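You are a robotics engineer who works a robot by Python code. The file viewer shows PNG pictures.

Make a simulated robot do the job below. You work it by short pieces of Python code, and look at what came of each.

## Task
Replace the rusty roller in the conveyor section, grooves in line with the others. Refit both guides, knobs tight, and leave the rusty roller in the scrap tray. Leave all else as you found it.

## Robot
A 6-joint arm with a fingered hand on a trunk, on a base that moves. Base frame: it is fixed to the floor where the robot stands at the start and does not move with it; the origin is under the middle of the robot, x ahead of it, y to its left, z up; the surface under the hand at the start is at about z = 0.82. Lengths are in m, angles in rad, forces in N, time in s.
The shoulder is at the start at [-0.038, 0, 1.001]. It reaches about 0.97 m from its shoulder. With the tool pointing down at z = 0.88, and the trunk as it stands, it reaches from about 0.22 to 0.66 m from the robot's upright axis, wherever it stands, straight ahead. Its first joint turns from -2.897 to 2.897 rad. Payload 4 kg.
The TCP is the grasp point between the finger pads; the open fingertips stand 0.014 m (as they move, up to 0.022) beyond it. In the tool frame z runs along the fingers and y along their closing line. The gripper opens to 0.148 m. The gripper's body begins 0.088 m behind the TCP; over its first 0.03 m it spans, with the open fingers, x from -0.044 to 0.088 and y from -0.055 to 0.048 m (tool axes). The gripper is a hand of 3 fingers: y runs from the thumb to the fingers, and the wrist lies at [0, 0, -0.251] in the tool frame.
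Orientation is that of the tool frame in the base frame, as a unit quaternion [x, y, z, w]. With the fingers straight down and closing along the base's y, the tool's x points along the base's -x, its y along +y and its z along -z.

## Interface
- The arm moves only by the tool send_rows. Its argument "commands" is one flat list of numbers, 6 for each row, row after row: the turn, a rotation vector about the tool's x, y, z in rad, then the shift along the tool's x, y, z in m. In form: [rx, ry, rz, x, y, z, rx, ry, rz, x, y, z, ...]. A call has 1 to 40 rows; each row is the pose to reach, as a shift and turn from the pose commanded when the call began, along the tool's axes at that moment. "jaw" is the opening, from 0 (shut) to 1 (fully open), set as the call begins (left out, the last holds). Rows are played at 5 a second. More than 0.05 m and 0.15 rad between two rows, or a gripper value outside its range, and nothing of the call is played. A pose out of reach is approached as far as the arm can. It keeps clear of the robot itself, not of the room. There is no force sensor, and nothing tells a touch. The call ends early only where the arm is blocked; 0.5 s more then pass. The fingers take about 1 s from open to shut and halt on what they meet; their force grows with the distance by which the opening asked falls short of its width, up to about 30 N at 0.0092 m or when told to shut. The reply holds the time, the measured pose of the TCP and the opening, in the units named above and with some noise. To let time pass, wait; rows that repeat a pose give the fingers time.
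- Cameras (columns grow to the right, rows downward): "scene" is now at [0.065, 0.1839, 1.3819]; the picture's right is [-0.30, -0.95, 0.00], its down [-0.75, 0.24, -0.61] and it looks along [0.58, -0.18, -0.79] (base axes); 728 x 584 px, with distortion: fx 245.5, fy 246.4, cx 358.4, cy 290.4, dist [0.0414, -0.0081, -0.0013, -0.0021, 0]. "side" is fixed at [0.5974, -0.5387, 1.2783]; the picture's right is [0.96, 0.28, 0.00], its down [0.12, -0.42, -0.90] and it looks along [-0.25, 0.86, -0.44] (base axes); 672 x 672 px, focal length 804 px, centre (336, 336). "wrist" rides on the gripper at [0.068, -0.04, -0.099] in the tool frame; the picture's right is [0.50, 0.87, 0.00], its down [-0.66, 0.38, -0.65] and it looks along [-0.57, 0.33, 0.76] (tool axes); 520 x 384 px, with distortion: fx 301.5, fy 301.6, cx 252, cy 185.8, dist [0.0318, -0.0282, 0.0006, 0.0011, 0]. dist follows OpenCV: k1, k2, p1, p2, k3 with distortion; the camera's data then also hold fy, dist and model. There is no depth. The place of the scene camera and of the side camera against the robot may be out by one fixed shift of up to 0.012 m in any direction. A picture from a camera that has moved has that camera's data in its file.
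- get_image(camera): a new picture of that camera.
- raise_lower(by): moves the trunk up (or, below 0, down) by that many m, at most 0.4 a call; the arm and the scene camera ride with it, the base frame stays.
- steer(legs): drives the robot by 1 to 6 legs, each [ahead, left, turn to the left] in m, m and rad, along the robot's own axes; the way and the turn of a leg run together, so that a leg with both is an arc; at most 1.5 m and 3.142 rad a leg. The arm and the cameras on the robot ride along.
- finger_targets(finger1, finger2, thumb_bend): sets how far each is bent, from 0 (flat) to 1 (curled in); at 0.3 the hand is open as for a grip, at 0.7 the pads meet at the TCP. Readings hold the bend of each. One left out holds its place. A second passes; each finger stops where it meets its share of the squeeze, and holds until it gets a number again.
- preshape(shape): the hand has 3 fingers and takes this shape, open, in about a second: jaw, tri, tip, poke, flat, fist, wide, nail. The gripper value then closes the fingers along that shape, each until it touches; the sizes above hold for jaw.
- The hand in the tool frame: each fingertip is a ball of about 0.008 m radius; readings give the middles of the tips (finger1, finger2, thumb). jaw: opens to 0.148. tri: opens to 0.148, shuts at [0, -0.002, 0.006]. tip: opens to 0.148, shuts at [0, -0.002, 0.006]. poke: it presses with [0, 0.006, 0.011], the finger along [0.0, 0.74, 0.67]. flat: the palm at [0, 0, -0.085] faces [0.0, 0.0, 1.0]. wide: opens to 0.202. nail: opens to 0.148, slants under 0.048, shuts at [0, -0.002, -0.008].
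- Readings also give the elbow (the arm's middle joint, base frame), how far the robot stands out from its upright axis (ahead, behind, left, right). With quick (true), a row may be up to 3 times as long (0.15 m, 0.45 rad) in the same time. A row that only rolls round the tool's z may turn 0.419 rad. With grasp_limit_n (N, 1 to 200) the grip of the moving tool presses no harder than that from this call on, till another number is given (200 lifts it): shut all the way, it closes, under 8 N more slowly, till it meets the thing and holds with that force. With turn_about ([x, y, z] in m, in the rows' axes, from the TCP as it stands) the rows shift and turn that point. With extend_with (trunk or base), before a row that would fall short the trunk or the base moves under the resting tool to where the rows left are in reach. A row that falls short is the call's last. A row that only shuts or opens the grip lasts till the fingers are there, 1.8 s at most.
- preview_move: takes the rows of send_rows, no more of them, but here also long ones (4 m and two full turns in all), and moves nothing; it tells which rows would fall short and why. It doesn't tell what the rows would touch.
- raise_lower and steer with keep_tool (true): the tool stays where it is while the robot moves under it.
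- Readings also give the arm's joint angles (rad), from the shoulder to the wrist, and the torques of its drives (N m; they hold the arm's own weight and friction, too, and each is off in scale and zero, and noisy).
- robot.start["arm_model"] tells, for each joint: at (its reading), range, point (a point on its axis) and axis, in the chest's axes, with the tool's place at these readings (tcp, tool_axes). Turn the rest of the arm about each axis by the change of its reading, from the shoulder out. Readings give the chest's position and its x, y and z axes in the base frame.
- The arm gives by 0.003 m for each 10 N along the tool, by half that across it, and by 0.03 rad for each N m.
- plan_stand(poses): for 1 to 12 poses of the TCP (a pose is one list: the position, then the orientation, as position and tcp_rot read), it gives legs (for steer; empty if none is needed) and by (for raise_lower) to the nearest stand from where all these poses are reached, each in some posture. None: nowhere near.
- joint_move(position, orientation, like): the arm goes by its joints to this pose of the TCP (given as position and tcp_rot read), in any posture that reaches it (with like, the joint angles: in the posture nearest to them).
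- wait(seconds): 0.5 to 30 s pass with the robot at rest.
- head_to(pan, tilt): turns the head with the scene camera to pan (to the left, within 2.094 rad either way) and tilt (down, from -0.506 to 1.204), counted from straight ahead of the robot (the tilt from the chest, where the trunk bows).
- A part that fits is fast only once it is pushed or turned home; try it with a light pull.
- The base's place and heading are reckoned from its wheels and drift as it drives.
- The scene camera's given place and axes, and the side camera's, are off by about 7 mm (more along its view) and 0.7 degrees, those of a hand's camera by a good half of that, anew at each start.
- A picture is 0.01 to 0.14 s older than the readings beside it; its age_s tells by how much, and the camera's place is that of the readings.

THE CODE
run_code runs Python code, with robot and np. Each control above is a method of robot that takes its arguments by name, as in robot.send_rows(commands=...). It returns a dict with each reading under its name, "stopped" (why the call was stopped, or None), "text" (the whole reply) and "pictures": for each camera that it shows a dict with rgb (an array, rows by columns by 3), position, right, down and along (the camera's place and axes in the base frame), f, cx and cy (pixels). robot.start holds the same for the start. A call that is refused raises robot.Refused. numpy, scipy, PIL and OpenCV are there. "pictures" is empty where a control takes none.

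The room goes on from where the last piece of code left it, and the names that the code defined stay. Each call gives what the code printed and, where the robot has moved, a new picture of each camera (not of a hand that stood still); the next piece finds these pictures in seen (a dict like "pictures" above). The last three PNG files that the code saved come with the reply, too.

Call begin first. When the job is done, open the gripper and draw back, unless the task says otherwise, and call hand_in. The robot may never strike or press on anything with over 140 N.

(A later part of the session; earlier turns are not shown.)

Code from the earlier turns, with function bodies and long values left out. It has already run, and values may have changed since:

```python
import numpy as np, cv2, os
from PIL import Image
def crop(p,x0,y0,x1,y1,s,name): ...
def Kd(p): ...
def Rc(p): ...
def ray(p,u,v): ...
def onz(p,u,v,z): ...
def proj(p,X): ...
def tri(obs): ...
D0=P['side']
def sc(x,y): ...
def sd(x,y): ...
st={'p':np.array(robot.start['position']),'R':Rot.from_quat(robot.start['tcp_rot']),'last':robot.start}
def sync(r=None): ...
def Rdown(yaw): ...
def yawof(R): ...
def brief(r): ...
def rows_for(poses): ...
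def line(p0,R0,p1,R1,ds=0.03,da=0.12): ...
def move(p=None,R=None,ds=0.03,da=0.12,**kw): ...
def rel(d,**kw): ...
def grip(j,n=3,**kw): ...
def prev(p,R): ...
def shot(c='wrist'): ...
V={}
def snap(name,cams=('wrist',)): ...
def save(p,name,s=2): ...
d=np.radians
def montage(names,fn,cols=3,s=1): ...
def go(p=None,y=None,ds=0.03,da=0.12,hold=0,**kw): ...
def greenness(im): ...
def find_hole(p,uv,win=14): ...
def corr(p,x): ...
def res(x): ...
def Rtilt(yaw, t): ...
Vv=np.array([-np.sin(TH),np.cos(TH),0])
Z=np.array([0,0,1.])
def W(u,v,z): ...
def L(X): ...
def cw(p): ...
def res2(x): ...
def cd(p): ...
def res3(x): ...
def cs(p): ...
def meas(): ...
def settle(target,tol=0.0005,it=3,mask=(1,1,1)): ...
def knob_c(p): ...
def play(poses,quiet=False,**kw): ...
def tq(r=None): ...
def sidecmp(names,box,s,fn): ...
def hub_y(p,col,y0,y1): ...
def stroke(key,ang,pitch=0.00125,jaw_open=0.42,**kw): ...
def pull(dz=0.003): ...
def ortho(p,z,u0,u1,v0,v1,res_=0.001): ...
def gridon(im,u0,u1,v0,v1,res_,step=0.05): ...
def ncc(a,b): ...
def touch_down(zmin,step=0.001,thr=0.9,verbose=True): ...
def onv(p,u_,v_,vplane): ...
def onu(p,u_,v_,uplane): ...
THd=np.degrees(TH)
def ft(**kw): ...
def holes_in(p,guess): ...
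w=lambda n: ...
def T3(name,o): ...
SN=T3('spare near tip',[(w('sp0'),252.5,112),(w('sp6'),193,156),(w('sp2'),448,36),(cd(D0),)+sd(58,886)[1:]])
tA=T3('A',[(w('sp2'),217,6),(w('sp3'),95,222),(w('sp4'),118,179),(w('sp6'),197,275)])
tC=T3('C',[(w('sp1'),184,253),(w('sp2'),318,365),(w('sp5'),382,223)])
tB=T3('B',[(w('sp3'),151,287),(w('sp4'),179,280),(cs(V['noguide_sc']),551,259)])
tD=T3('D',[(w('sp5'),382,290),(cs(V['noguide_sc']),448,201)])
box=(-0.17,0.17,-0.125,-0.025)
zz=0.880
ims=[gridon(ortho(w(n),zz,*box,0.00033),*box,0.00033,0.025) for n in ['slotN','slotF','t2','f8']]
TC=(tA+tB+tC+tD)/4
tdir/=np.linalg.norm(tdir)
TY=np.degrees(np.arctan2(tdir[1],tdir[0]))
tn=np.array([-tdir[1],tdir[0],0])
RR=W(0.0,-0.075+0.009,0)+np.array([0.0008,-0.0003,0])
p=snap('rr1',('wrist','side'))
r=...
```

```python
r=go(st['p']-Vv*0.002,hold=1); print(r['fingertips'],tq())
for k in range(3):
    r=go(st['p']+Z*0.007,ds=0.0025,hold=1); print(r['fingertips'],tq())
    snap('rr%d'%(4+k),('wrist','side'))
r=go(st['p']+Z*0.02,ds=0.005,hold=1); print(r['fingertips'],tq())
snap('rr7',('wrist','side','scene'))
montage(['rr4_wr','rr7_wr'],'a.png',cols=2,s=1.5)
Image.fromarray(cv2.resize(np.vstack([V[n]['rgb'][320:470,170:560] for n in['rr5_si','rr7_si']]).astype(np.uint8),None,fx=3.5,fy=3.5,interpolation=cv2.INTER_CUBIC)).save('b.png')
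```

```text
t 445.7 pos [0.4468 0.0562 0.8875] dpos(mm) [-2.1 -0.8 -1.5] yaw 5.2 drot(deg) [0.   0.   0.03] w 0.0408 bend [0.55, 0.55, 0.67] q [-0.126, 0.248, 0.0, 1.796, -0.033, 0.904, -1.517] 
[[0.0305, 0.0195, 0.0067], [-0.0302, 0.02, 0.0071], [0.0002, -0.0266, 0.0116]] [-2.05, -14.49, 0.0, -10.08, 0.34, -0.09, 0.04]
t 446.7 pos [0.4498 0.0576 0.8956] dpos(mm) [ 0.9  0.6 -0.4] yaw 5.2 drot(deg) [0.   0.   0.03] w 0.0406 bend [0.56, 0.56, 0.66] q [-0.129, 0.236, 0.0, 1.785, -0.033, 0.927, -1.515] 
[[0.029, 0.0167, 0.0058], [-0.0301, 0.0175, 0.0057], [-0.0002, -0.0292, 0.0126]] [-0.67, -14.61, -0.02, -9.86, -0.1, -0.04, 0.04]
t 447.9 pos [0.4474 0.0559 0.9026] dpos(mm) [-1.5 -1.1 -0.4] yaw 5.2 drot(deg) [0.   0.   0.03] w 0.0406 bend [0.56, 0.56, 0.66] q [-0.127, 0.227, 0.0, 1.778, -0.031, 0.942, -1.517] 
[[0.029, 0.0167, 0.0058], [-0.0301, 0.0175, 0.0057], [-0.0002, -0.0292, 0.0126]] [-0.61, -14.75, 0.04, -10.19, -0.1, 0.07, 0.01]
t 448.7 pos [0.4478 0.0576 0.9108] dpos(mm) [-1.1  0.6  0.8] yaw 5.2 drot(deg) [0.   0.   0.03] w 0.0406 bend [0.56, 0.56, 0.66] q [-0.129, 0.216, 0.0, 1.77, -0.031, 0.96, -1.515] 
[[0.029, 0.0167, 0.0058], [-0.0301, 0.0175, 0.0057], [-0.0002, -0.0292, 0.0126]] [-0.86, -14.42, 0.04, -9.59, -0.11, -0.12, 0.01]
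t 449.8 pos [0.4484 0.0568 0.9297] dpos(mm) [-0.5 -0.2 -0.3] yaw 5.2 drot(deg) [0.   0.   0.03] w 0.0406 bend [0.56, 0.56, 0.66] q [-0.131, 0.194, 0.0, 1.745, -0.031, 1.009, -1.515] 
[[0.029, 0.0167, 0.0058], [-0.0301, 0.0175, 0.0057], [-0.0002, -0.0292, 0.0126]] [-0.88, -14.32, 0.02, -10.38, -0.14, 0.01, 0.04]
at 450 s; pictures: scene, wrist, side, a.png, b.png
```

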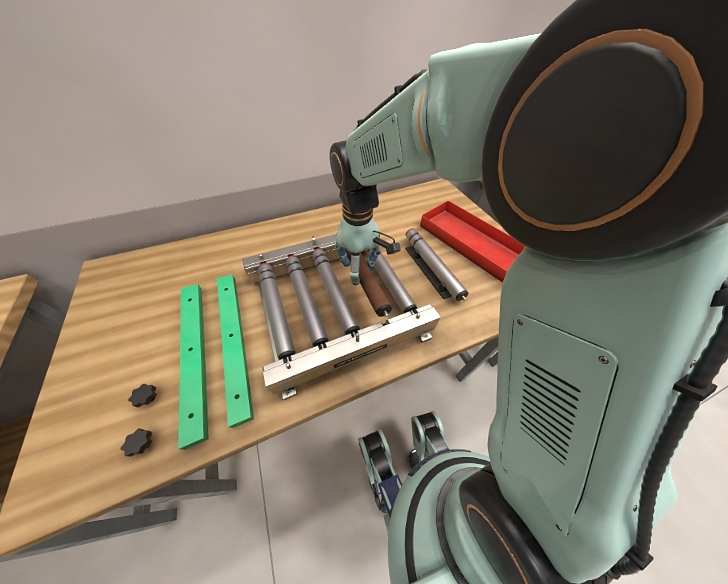

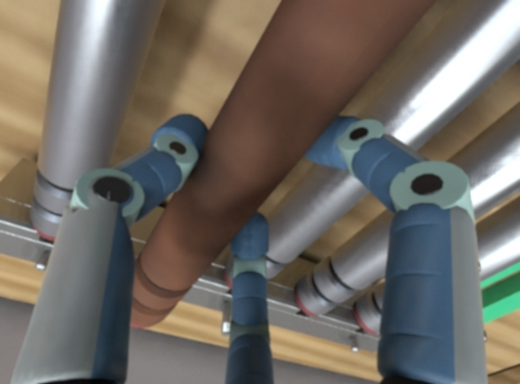

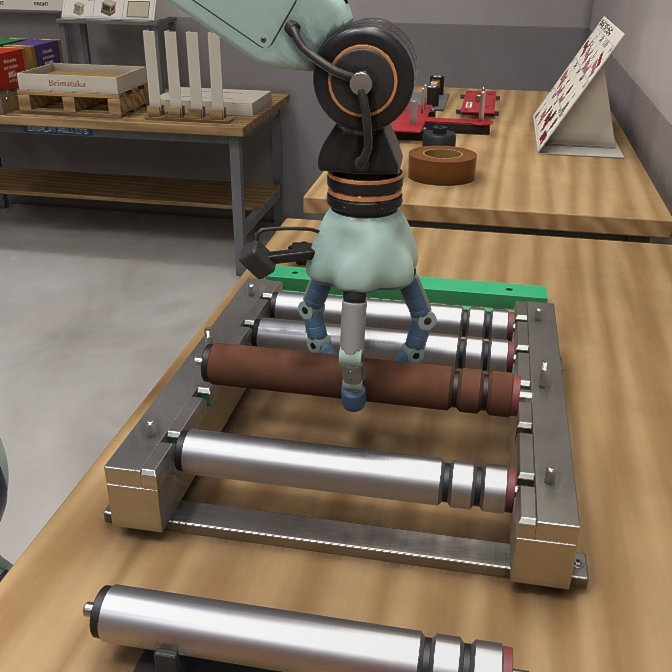

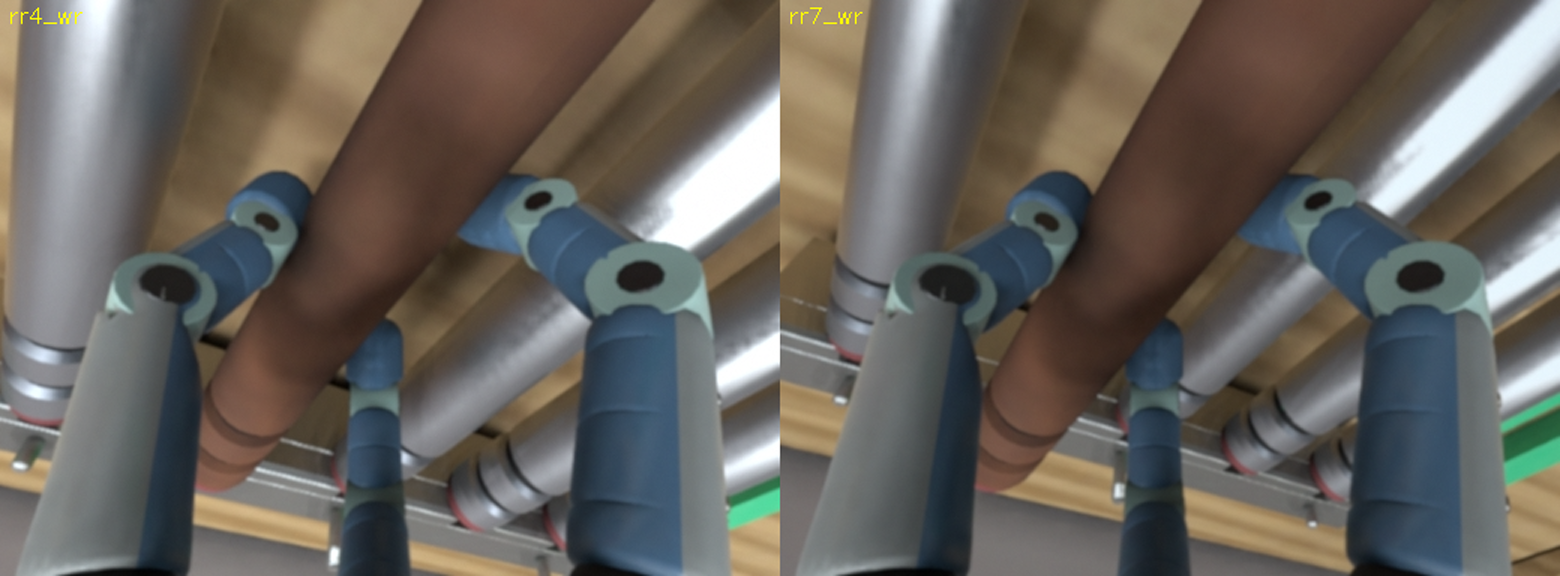

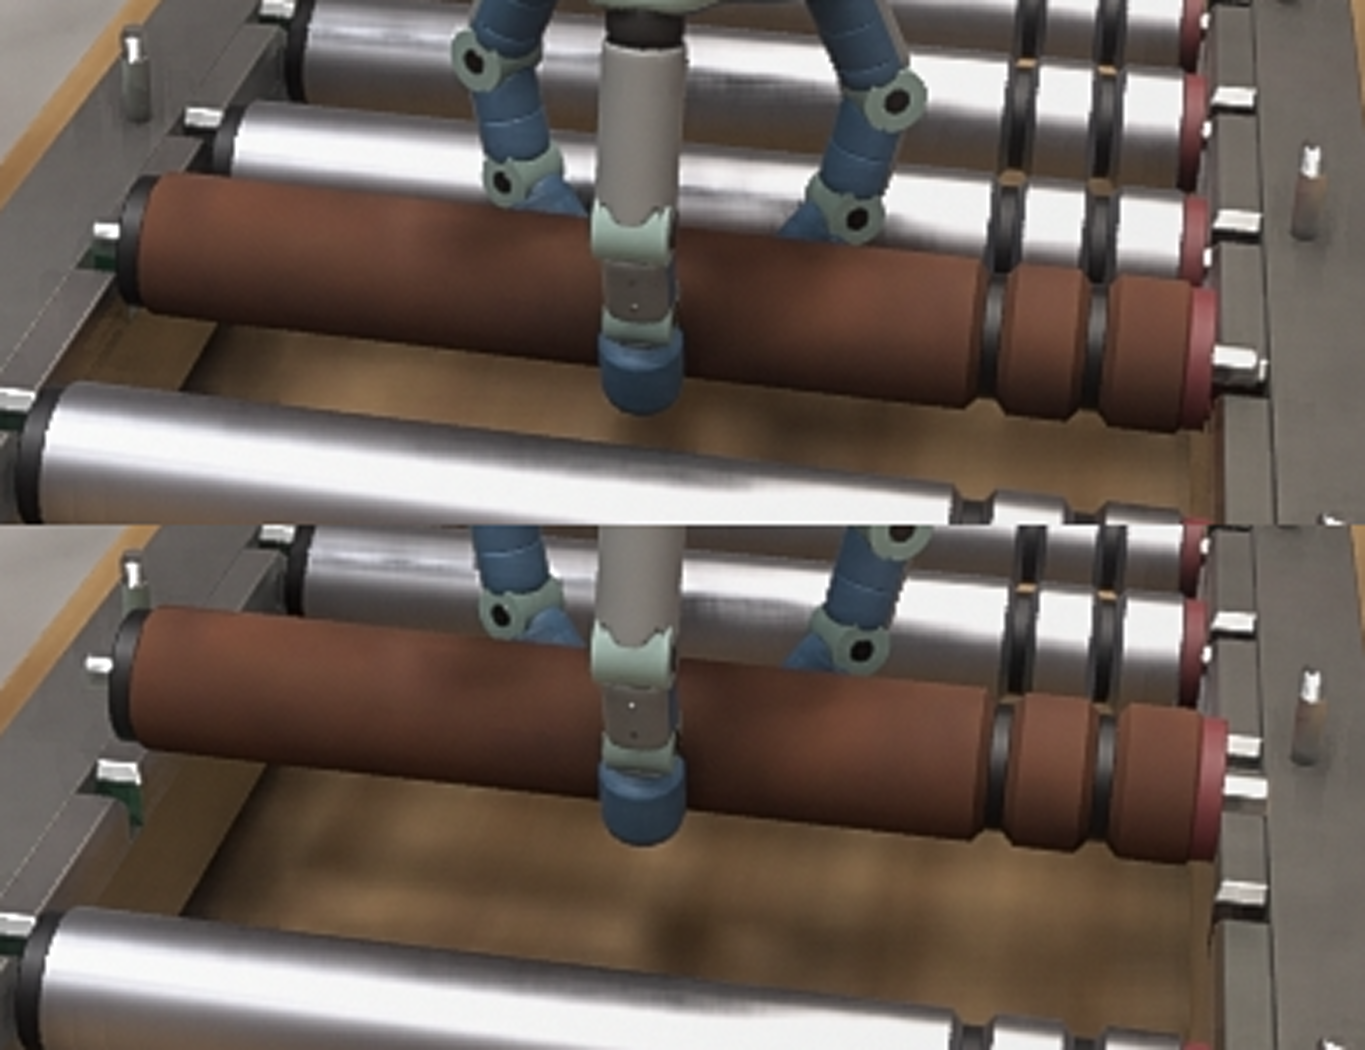

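```python
go(st['p']+Z*0.035,ds=0.015,quiet=True)
PT=TC*[1,1,0]+tn*0.009
go(PT+Z*0.96,TY,ds=0.02,da=0.08,hold=1); print(st['last']['fingertips'],tq())
go(PT+Z*0.90,ds=0.015,hold=1); print(st['last']['fingertips'],tq())
p=snap('tr0',('wrist','scene'))
crop(V['tr0_sc'],390,150,590,320,6,'a.png')
```

```text
t 455.8 pos [ 0.5124 -0.3612  0.9602] dpos(mm) [-1.  -0.4  0.2] yaw 20.6 drot(deg) [0.07 0.25 0.14] w 0.0404 bend [0.56, 0.56, 0.66] q [0.627, 0.71, 0.0, 0.81, 0.113, 1.466, -2.559] 
[[0.029, 0.0167, 0.0058], [-0.0301, 0.0175, 0.0057], [-0.0002, -0.0292, 0.0126]] [2.23, -21.22, 0.08, -10.85, -0.19, -0.17, 0.05]
t 457.1 pos [ 0.5128 -0.361   0.9018] dpos(mm) [-0.6 -0.2  1.8] yaw 20.5 drot(deg) [-0.04  0.23  0.03] w 0.0404 bend [0.56, 0.56, 0.66] q [0.614, 0.728, 0.0, 0.948, 0.115, 1.309, -2.564] 
[[0.029, 0.0167, 0.0058], [-0.0301, 0.0175, 0.0057], [-0.0002, -0.0292, 0.0126]] [2.74, -21.52, 0.02, -10.96, -0.1, -0.17, -0.01]
at 457 s; pictures: scene, wrist, side, a.png
```

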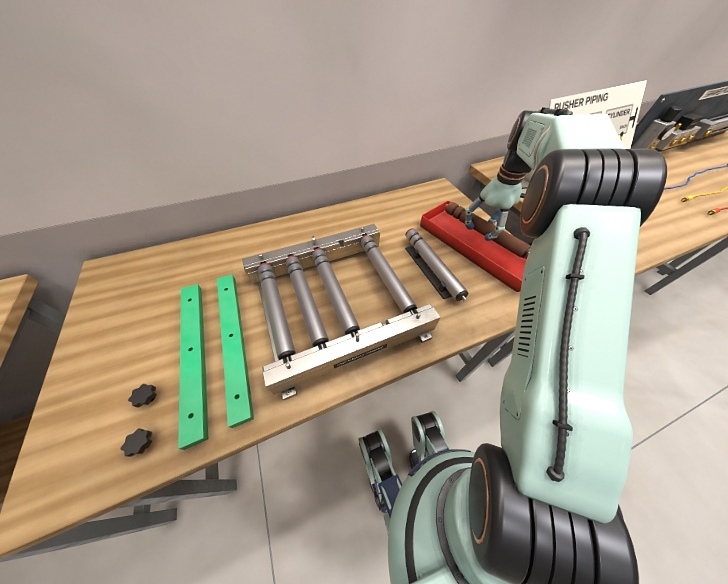

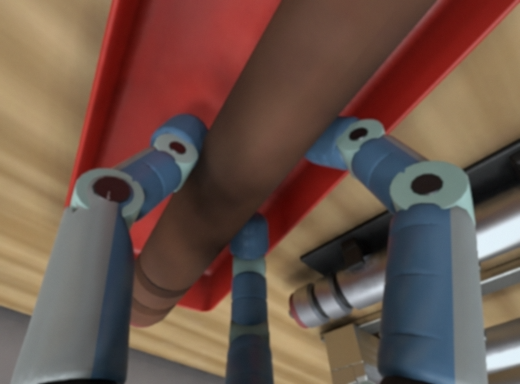

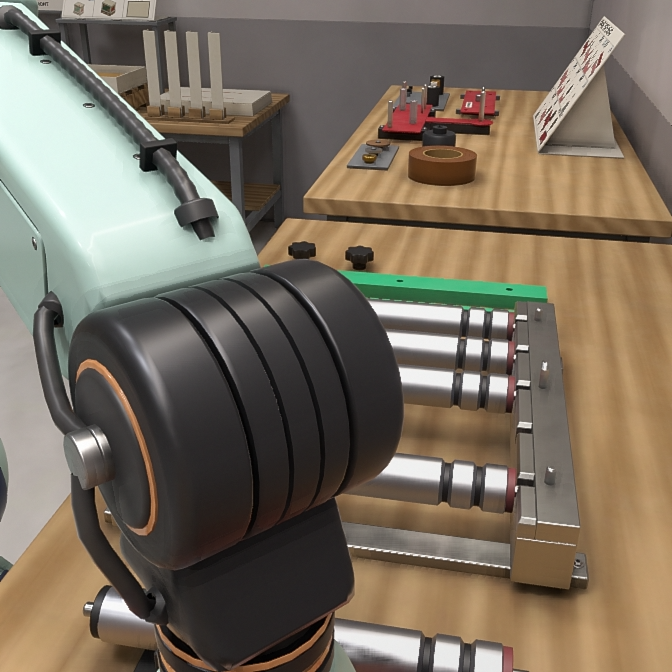

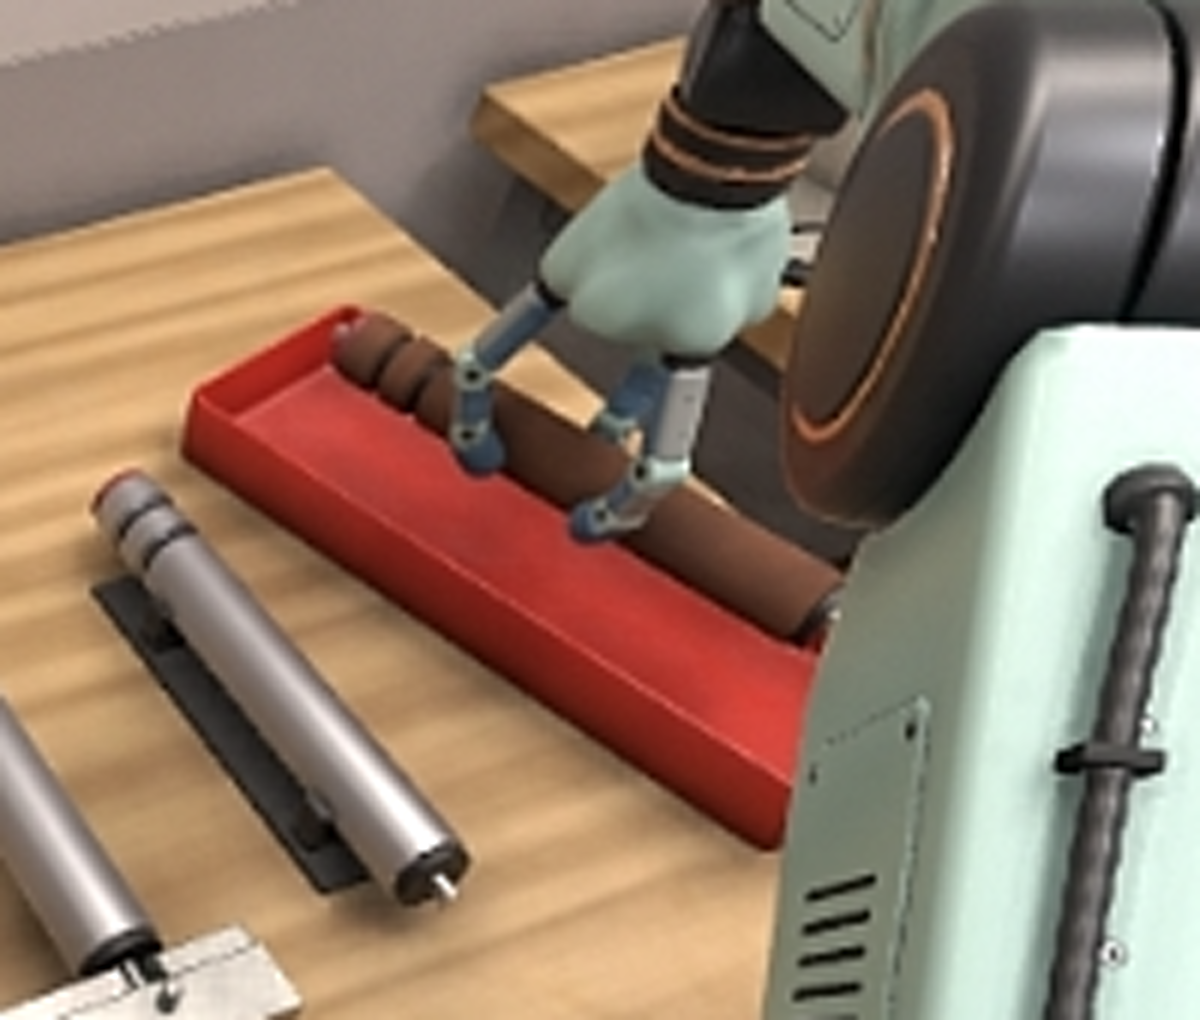

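```python
go(PT+Z*0.87,ds=0.01,hold=1); print(st['last']['fingertips'],tq())
go(PT+Z*0.855,ds=0.005,hold=1); print(st['last']['fingertips'],tq())
print(touch_down(0.842,thr=3.5))
print(st['last']['fingertips'])
```

```text
t 458.1 pos [ 0.5132 -0.3593  0.8695] dpos(mm) [-0.2  1.5 -0.5] yaw 20.5 drot(deg) [-0.04  0.23  0.03] w 0.0404 bend [0.56, 0.56, 0.66] q [0.607, 0.752, 0.0, 0.991, 0.117, 1.243, -2.566] 
[[0.029, 0.0167, 0.0058], [-0.0301, 0.0175, 0.0057], [-0.0002, -0.0292, 0.0126]] [2.39, -21.68, -0.03, -10.71, -0.18, -0.18, 0.03]
t 459.0 pos [ 0.514  -0.3613  0.855 ] dpos(mm) [ 0.6 -0.5  0. ] yaw 20.5 drot(deg) [-0.04  0.23  0.03] w 0.0404 bend [0.56, 0.56, 0.66] q [0.606, 0.766, 0.0, 1.007, 0.117, 1.211, -2.567] 
[[0.029, 0.0167, 0.0058], [-0.0301, 0.0175, 0.0057], [-0.0002, -0.0292, 0.0126]] [2.46, -21.69, 0.03, -10.66, -0.1, -0.15, 0.03]
0.854 [ 0.1 -0.   0.5] [ 0.07 -0.24  0.01 -0.11 -0.02  0.03 -0.02]
0.853 [-1.1 -0.6  0.6] [-0.04  0.09 -0.06 -0.32  0.02 -0.06 -0.02]
0.852 [-0.3 -0.9 -2. ] [-0.07 -0.17  0.02 -0.32  0.02 -0.07 -0.02]
0.851 [-0.9  0.7  1.3] [-0.16 -0.36 -0.06  0.18 -0.04 -0.06  0.02]
0.85 [-1.3 -0.6  0.7] [-0.04 -0.04  0.01 -0.03 -0.    0.02 -0.01]
0.849 [ 0.8  0.3 -1.1] [-0.08 -0.19 -0.1   0.11  0.03 -0.03 -0.02]
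0.848 [-0.   1.3  0.4] [ 0.14 -0.27  0.01  0.46  0.08 -0.09 -0.04]
0.847 [-0.   1.3  1.2] [-0.1   0.8   0.03  0.39 -0.02 -0.12 -0.01]
0.846 [0.1 1.2 2. ] [-0.28  1.75 -0.05  1.56 -0.04 -0.1   0.  ]
0.845 [-0.9  1.1  2.2] [-0.68  3.99  0.    3.14 -0.19  0.23  0.02]
True
[[0.029, 0.0167, 0.0058], [-0.0303, 0.0161, 0.006], [-0.0002, -0.0292, 0.0126]]
at 465 s; pictures: scene, wrist, side
```

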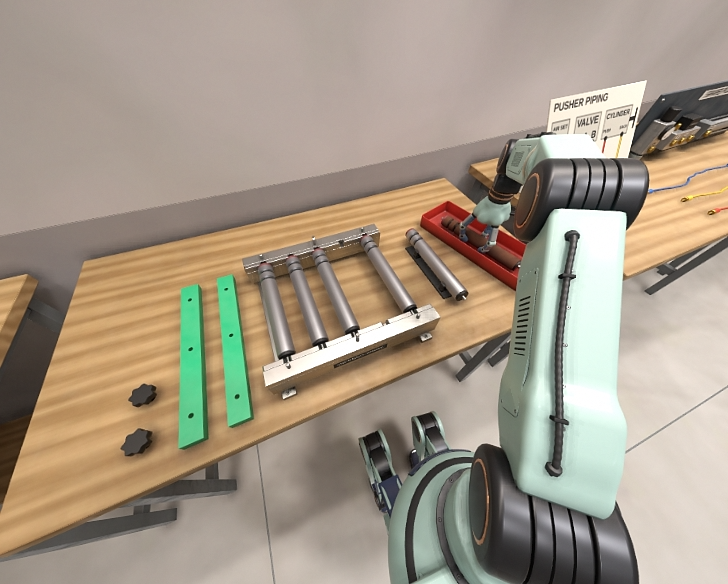

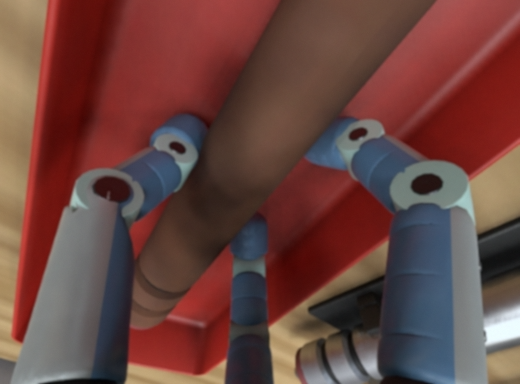

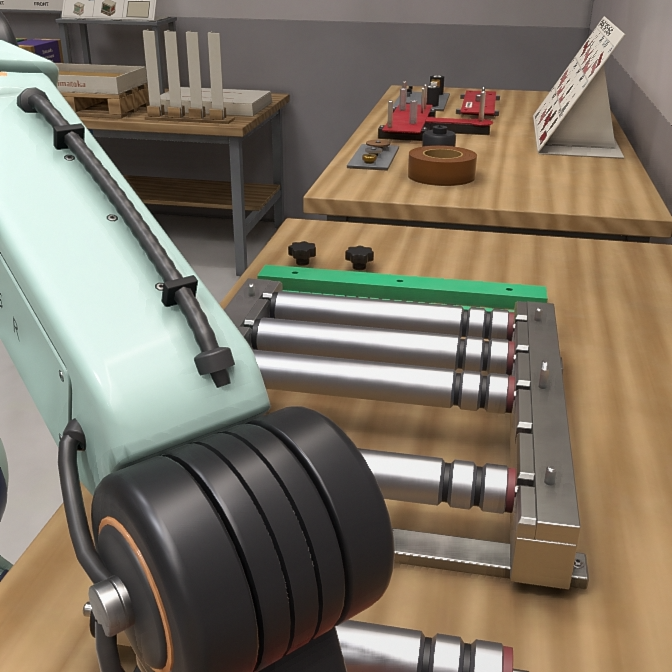

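```python
go(PT+Z*0.8465,quiet=True)
r=ft(thumb_bend=0.57)
r=ft(finger1=0.49,finger2=0.49,thumb_bend=0.50)
robot.wait(seconds=1); snap('tr1')
go(PT+Z*0.89,ds=0.008,hold=1); snap('tr2')
go(PT+Z*0.94,ds=0.02,hold=1); snap('tr3')
SP=W(0.0,-0.310+0.009,0)+np.array([0.0008,-0.0003,0])
go(SP+Z*0.94,THd,jaw=0.58,hold=1); snap('sr0')
go(SP+Z*0.90,ds=0.02,quiet=True)
go(SP+Z*0.860,ds=0.008,hold=1); print(tq(),st['last']['fingertips'])
p=snap('sr1',('wrist','side'))
montage(['tr1_wr','tr2_wr','tr3_wr','sr0_wr','sr1_wr','rr1_wr'],'a.png')
```

```text
0.0506 [0.56, 0.56, 0.56] [[0.0302, 0.0177, 0.0057], [-0.0293, 0.0169, 0.0053], [0.0001, -0.042, 0.0092]] [2.29, -18.84, 0.0, -8.73, -0.08, -0.11, 0.02] None
0.0642 [0.49, 0.49, 0.5] [[0.0401, 0.0232, 0.0064], [-0.0399, 0.0221, 0.0052], [0.0001, -0.0454, 0.0059]] [2.25, -18.61, 0.05, -8.75, -0.13, -0.08, 0.0] None
t 470.3 pos [ 0.5126 -0.3602  0.8892] dpos(mm) [-0.8  0.6 -0.8] yaw 20.5 drot(deg) [-0.02  0.11  0.03] w 0.0642 bend [0.49, 0.49, 0.5] q [0.611, 0.737, 0.0, 0.965, 0.115, 1.283, -2.564] 
t 471.3 pos [ 0.5139 -0.3601  0.9399] dpos(mm) [ 0.5  0.7 -0.1] yaw 20.5 drot(deg) [-0.02  0.11  0.03] w 0.0642 bend [0.49, 0.49, 0.5] q [0.621, 0.714, 0.0, 0.864, 0.113, 1.407, -2.56] 
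t 473.4 pos [ 0.4692 -0.1731  0.9403] dpos(mm) [-0.5  1.9  0.3] yaw 5.3 drot(deg) [0.22 0.12 0.15] w 0.0857 bend [0.47, 0.47, 0.47] q [0.363, 0.307, 0.0, 1.545, 0.079, 1.108, -2.056] 
t 475.8 pos [ 0.4694 -0.1767  0.8596] dpos(mm) [-0.3 -1.7 -0.4] yaw 5.3 drot(deg) [0.22 0.24 0.15] w 0.0857 bend [0.47, 0.47, 0.47] q [0.354, 0.403, 0.0, 1.635, 0.087, 0.923, -2.065] 
[0.95, -15.09, -0.01, -7.52, -0.08, -0.16, 0.02] [[0.0436, 0.0247, 0.0063], [-0.0435, 0.0258, 0.0063], [-0.0003, -0.0511, 0.0061]]
at 476 s; pictures: scene, wrist, side, a.png
```

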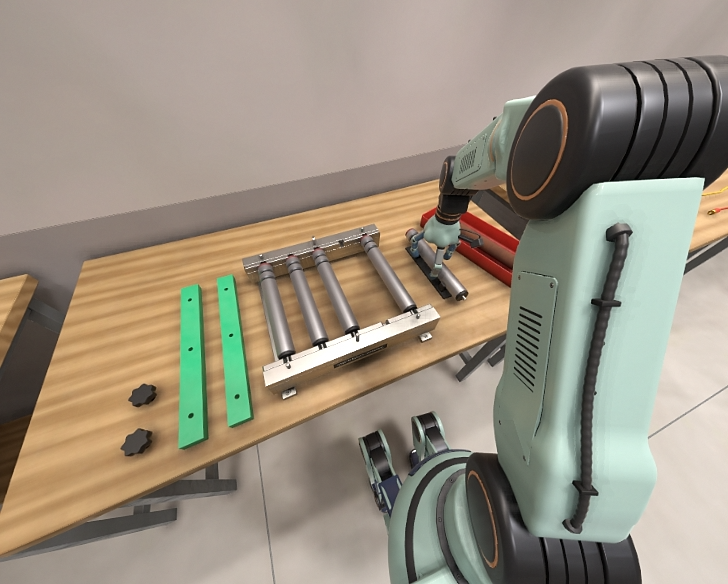

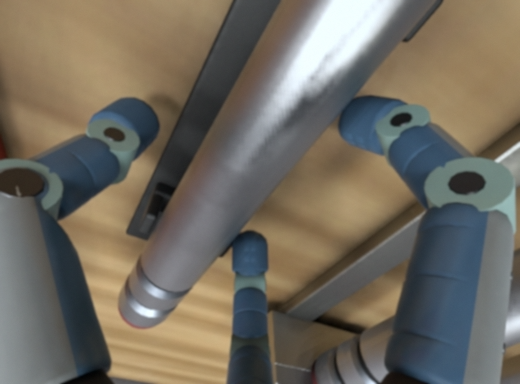

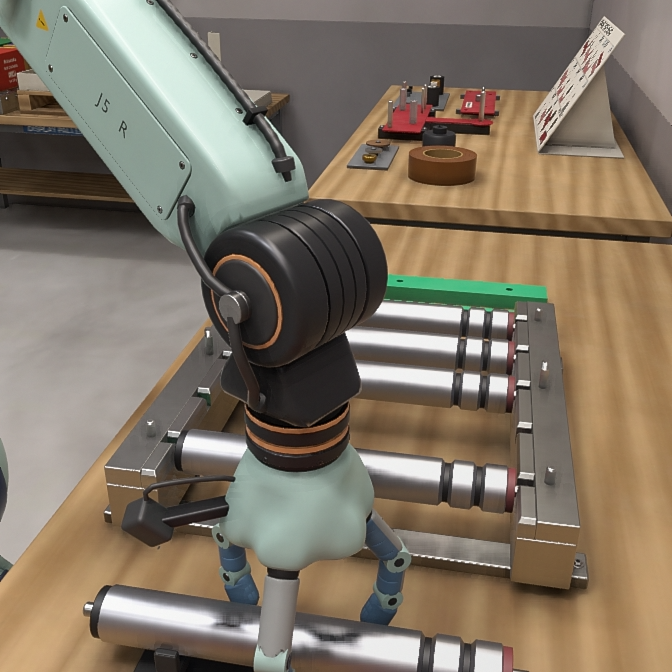

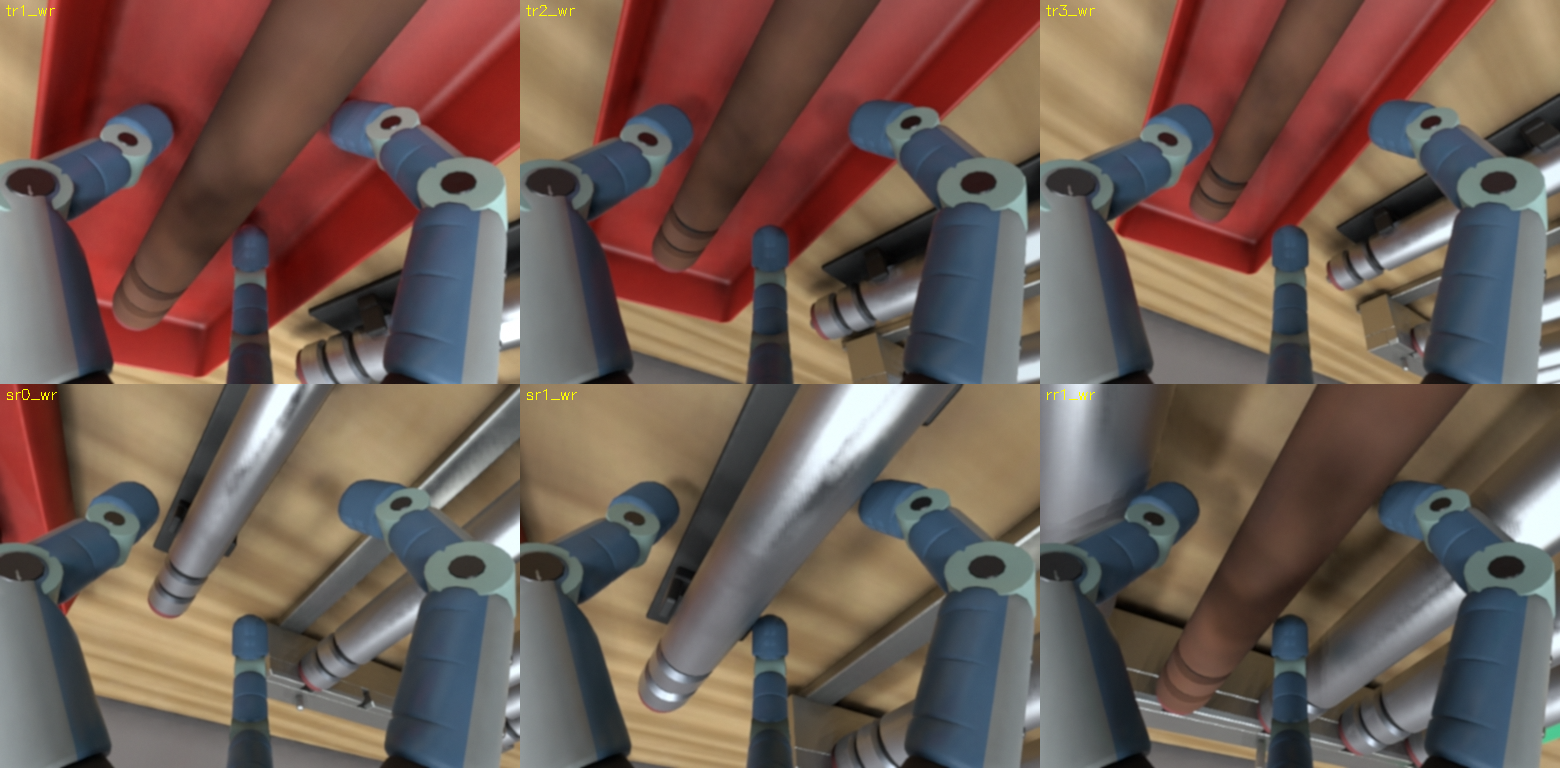

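```python
go(SP+Z*0.859,quiet=True)
r=grip(0.42,n=3); print(r['fingertips'])
r=ft(finger1=0.555,finger2=0.555,thumb_bend=0.55)
r=ft(finger1=0.57,finger2=0.57,thumb_bend=0.68)
snap('sr2',('wrist','side'))
for k in range(3):
    r=go(st['p']+Z*0.005,ds=0.002,hold=1); print(r['fingertips'],tq())
snap('sr3',('wrist','side'))
r=go(st['p']+Z*0.03,ds=0.006,hold=1); print(r['fingertips'],tq())
snap('sr4',('wrist','side'))
montage(['sr2_wr','sr3_wr','sr4_wr','rr7_wr'],'a.png',cols=2,s=1.4)
```

```text
t 477.8 pos [ 0.4689 -0.175   0.858 ] dpos(mm) [-0.8  0.  -1. ] yaw 5.3 drot(deg) [0.22 0.12 0.15] w 0.0612 bend [0.53, 0.53, 0.54] q [0.353, 0.403, 0.0, 1.639, 0.087, 0.92, -2.065] 
[[0.0343, 0.0192, 0.0058], [-0.033, 0.0188, 0.0055], [0.0002, -0.0396, 0.006]]
0.0477 [0.55, 0.55, 0.55] [[0.031, 0.0186, 0.0063], [-0.0309, 0.0186, 0.0064], [-0.0005, -0.036, 0.006]] [0.98, -14.72, 0.02, -7.86, -0.08, -0.08, 0.0] None
0.0409 [0.56, 0.56, 0.66] [[0.0304, 0.0173, 0.006], [-0.0297, 0.0165, 0.0054], [-0.0003, -0.0286, 0.0122]] [-0.28, -14.15, 0.03, -6.44, 0.36, 0.23, -0.04] None
t 481.2 pos [ 0.4685 -0.1782  0.8633] dpos(mm) [-1.2 -3.2 -0.7] yaw 5.3 drot(deg) [0.22 0.12 0.15] w 0.0418 bend [0.54, 0.55, 0.66] q [0.356, 0.4, 0.0, 1.634, 0.087, 0.929, -2.066] 
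[[0.0305, 0.021, 0.0054], [-0.0297, 0.021, 0.0059], [-0.0002, -0.0276, 0.0121]] [-1.74, -16.19, 0.18, -8.69, 1.03, 0.71, 0.0]
t 482.2 pos [ 0.4687 -0.1737  0.8682] dpos(mm) [-1.   1.3 -0.8] yaw 5.2 drot(deg) [0.22 0.12 0.03] w 0.0411 bend [0.56, 0.55, 0.66] q [0.354, 0.393, 0.0, 1.63, 0.087, 0.939, -2.061] 
[[0.0299, 0.0194, 0.0053], [-0.0305, 0.019, 0.0056], [-0.0002, -0.0282, 0.0121]] [0.21, -16.69, -0.01, -9.45, 0.12, 0.02, -0.02]
t 483.1 pos [ 0.4686 -0.1744  0.8723] dpos(mm) [-1.1  0.6 -1.7] yaw 5.3 drot(deg) [0.33 0.24 0.15] w 0.0412 bend [0.56, 0.56, 0.66] q [0.354, 0.386, 0.0, 1.625, 0.087, 0.951, -2.063] 
[[0.0302, 0.0168, 0.0045], [-0.0292, 0.0186, 0.0068], [-0.0005, -0.029, 0.0127]] [1.09, -16.9, 0.07, -10.2, -0.09, 0.0, 0.01]
t 484.6 pos [ 0.4683 -0.1748  0.9043] dpos(mm) [-1.4  0.2  0.3] yaw 5.3 drot(deg) [0.22 0.24 0.15] w 0.0412 bend [0.56, 0.56, 0.66] q [0.36, 0.347, 0.0, 1.592, 0.084, 1.023, -2.061] 
[[0.0302, 0.0168, 0.0045], [-0.0292, 0.0186, 0.0068], [-0.0005, -0.029, 0.0127]] [1.01, -16.11, 0.14, -10.51, -0.11, 0.02, 0.03]
at 485 s; pictures: scene, wrist, side, a.png
```

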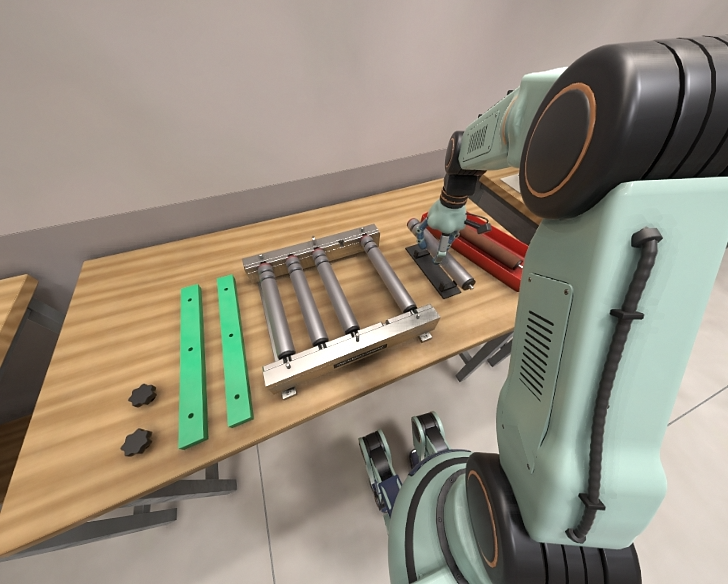

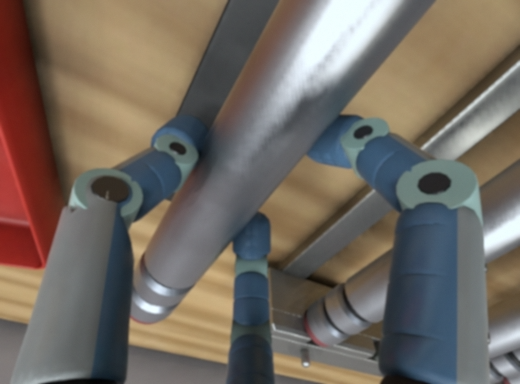

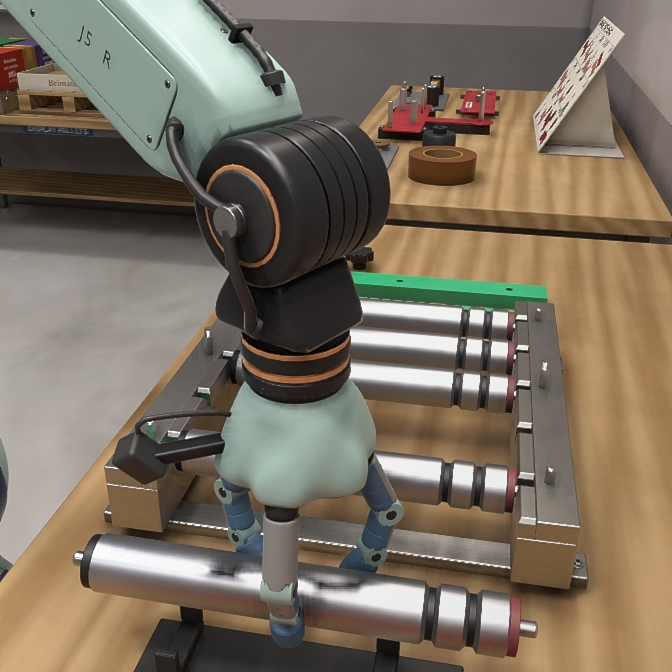

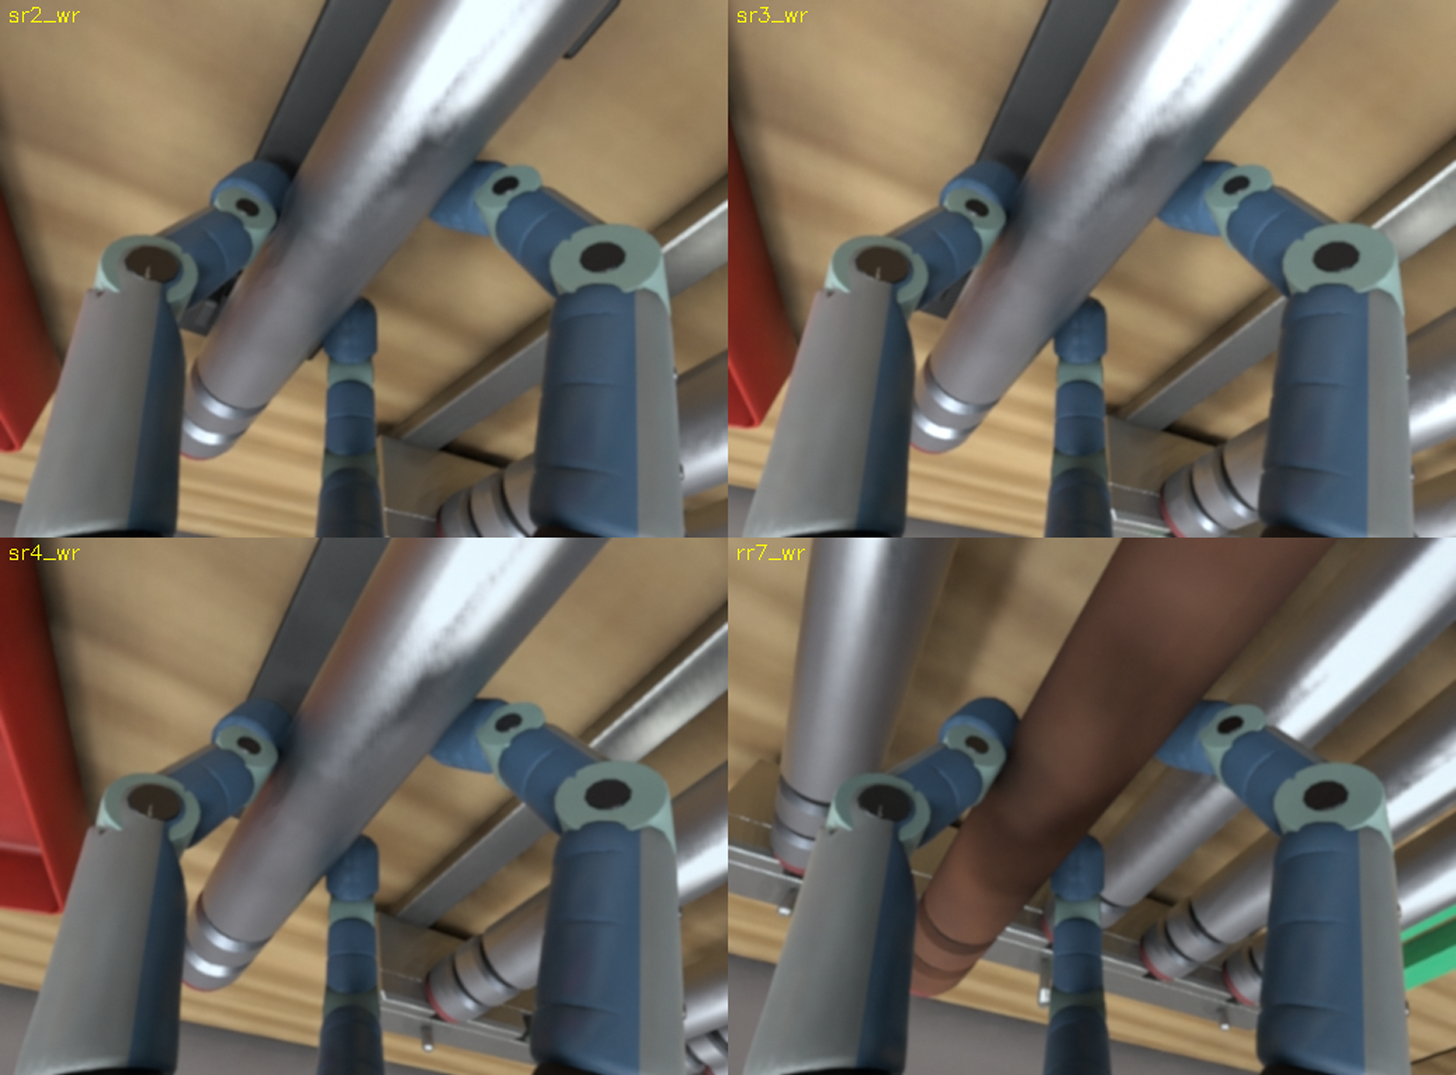

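```python
go(SP+Z*0.96,ds=0.015,quiet=True)
RR2=RR-Vv*0.002
go(RR2+Z*0.96,ds=0.02,quiet=True)
go(RR2+Z*0.930,ds=0.01,hold=2); print(st['last']['fingertips'],tq())
snap('sr5',('wrist','side','scene'))
def stack(names,box,s,fn,horiz=False):
    x0,y0,x1,y1=box
    ims=[cv2.resize((V[n] if isinstance(n,str) else n)['rgb'].astype(np.uint8)[y0:y1,x0:x1],None,fx=s,fy=s,interpolation=cv2.INTER_CUBIC) for n in names]
    M=np.hstack(ims) if horiz else np.vstack(ims)
    if fn: Image.fromarray(M).save(fn)
    return M
Image.fromarray(np.hstack([stack(['rr7_si','sr5_si'],(180,335,250,420),7,None),stack(['rr7_si','sr5_si'],(480,360,550,445),7,None),stack(['rr7_sc','sr5_sc'],(360,285,410,335),11.9,None)])).save('a.png')
montage(['rr7_wr','sr5_wr'],'b.png',cols=2,s=1.5)
```

```text
t 489.7 pos [0.4496 0.0577 0.9297] dpos(mm) [ 0.7  0.7 -0.3] yaw 5.3 drot(deg) [0.22 0.24 0.15] w 0.0406 bend [0.56, 0.56, 0.66] q [-0.126, 0.194, 0.0, 1.744, -0.024, 1.011, -1.527] 
[[0.0302, 0.0168, 0.0045], [-0.0292, 0.0186, 0.0068], [-0.0005, -0.029, 0.0127]] [-0.53, -14.49, -0.01, -10.31, -0.09, -0.07, 0.01]
at 490 s; pictures: scene, wrist, side, a.png, b.png
```

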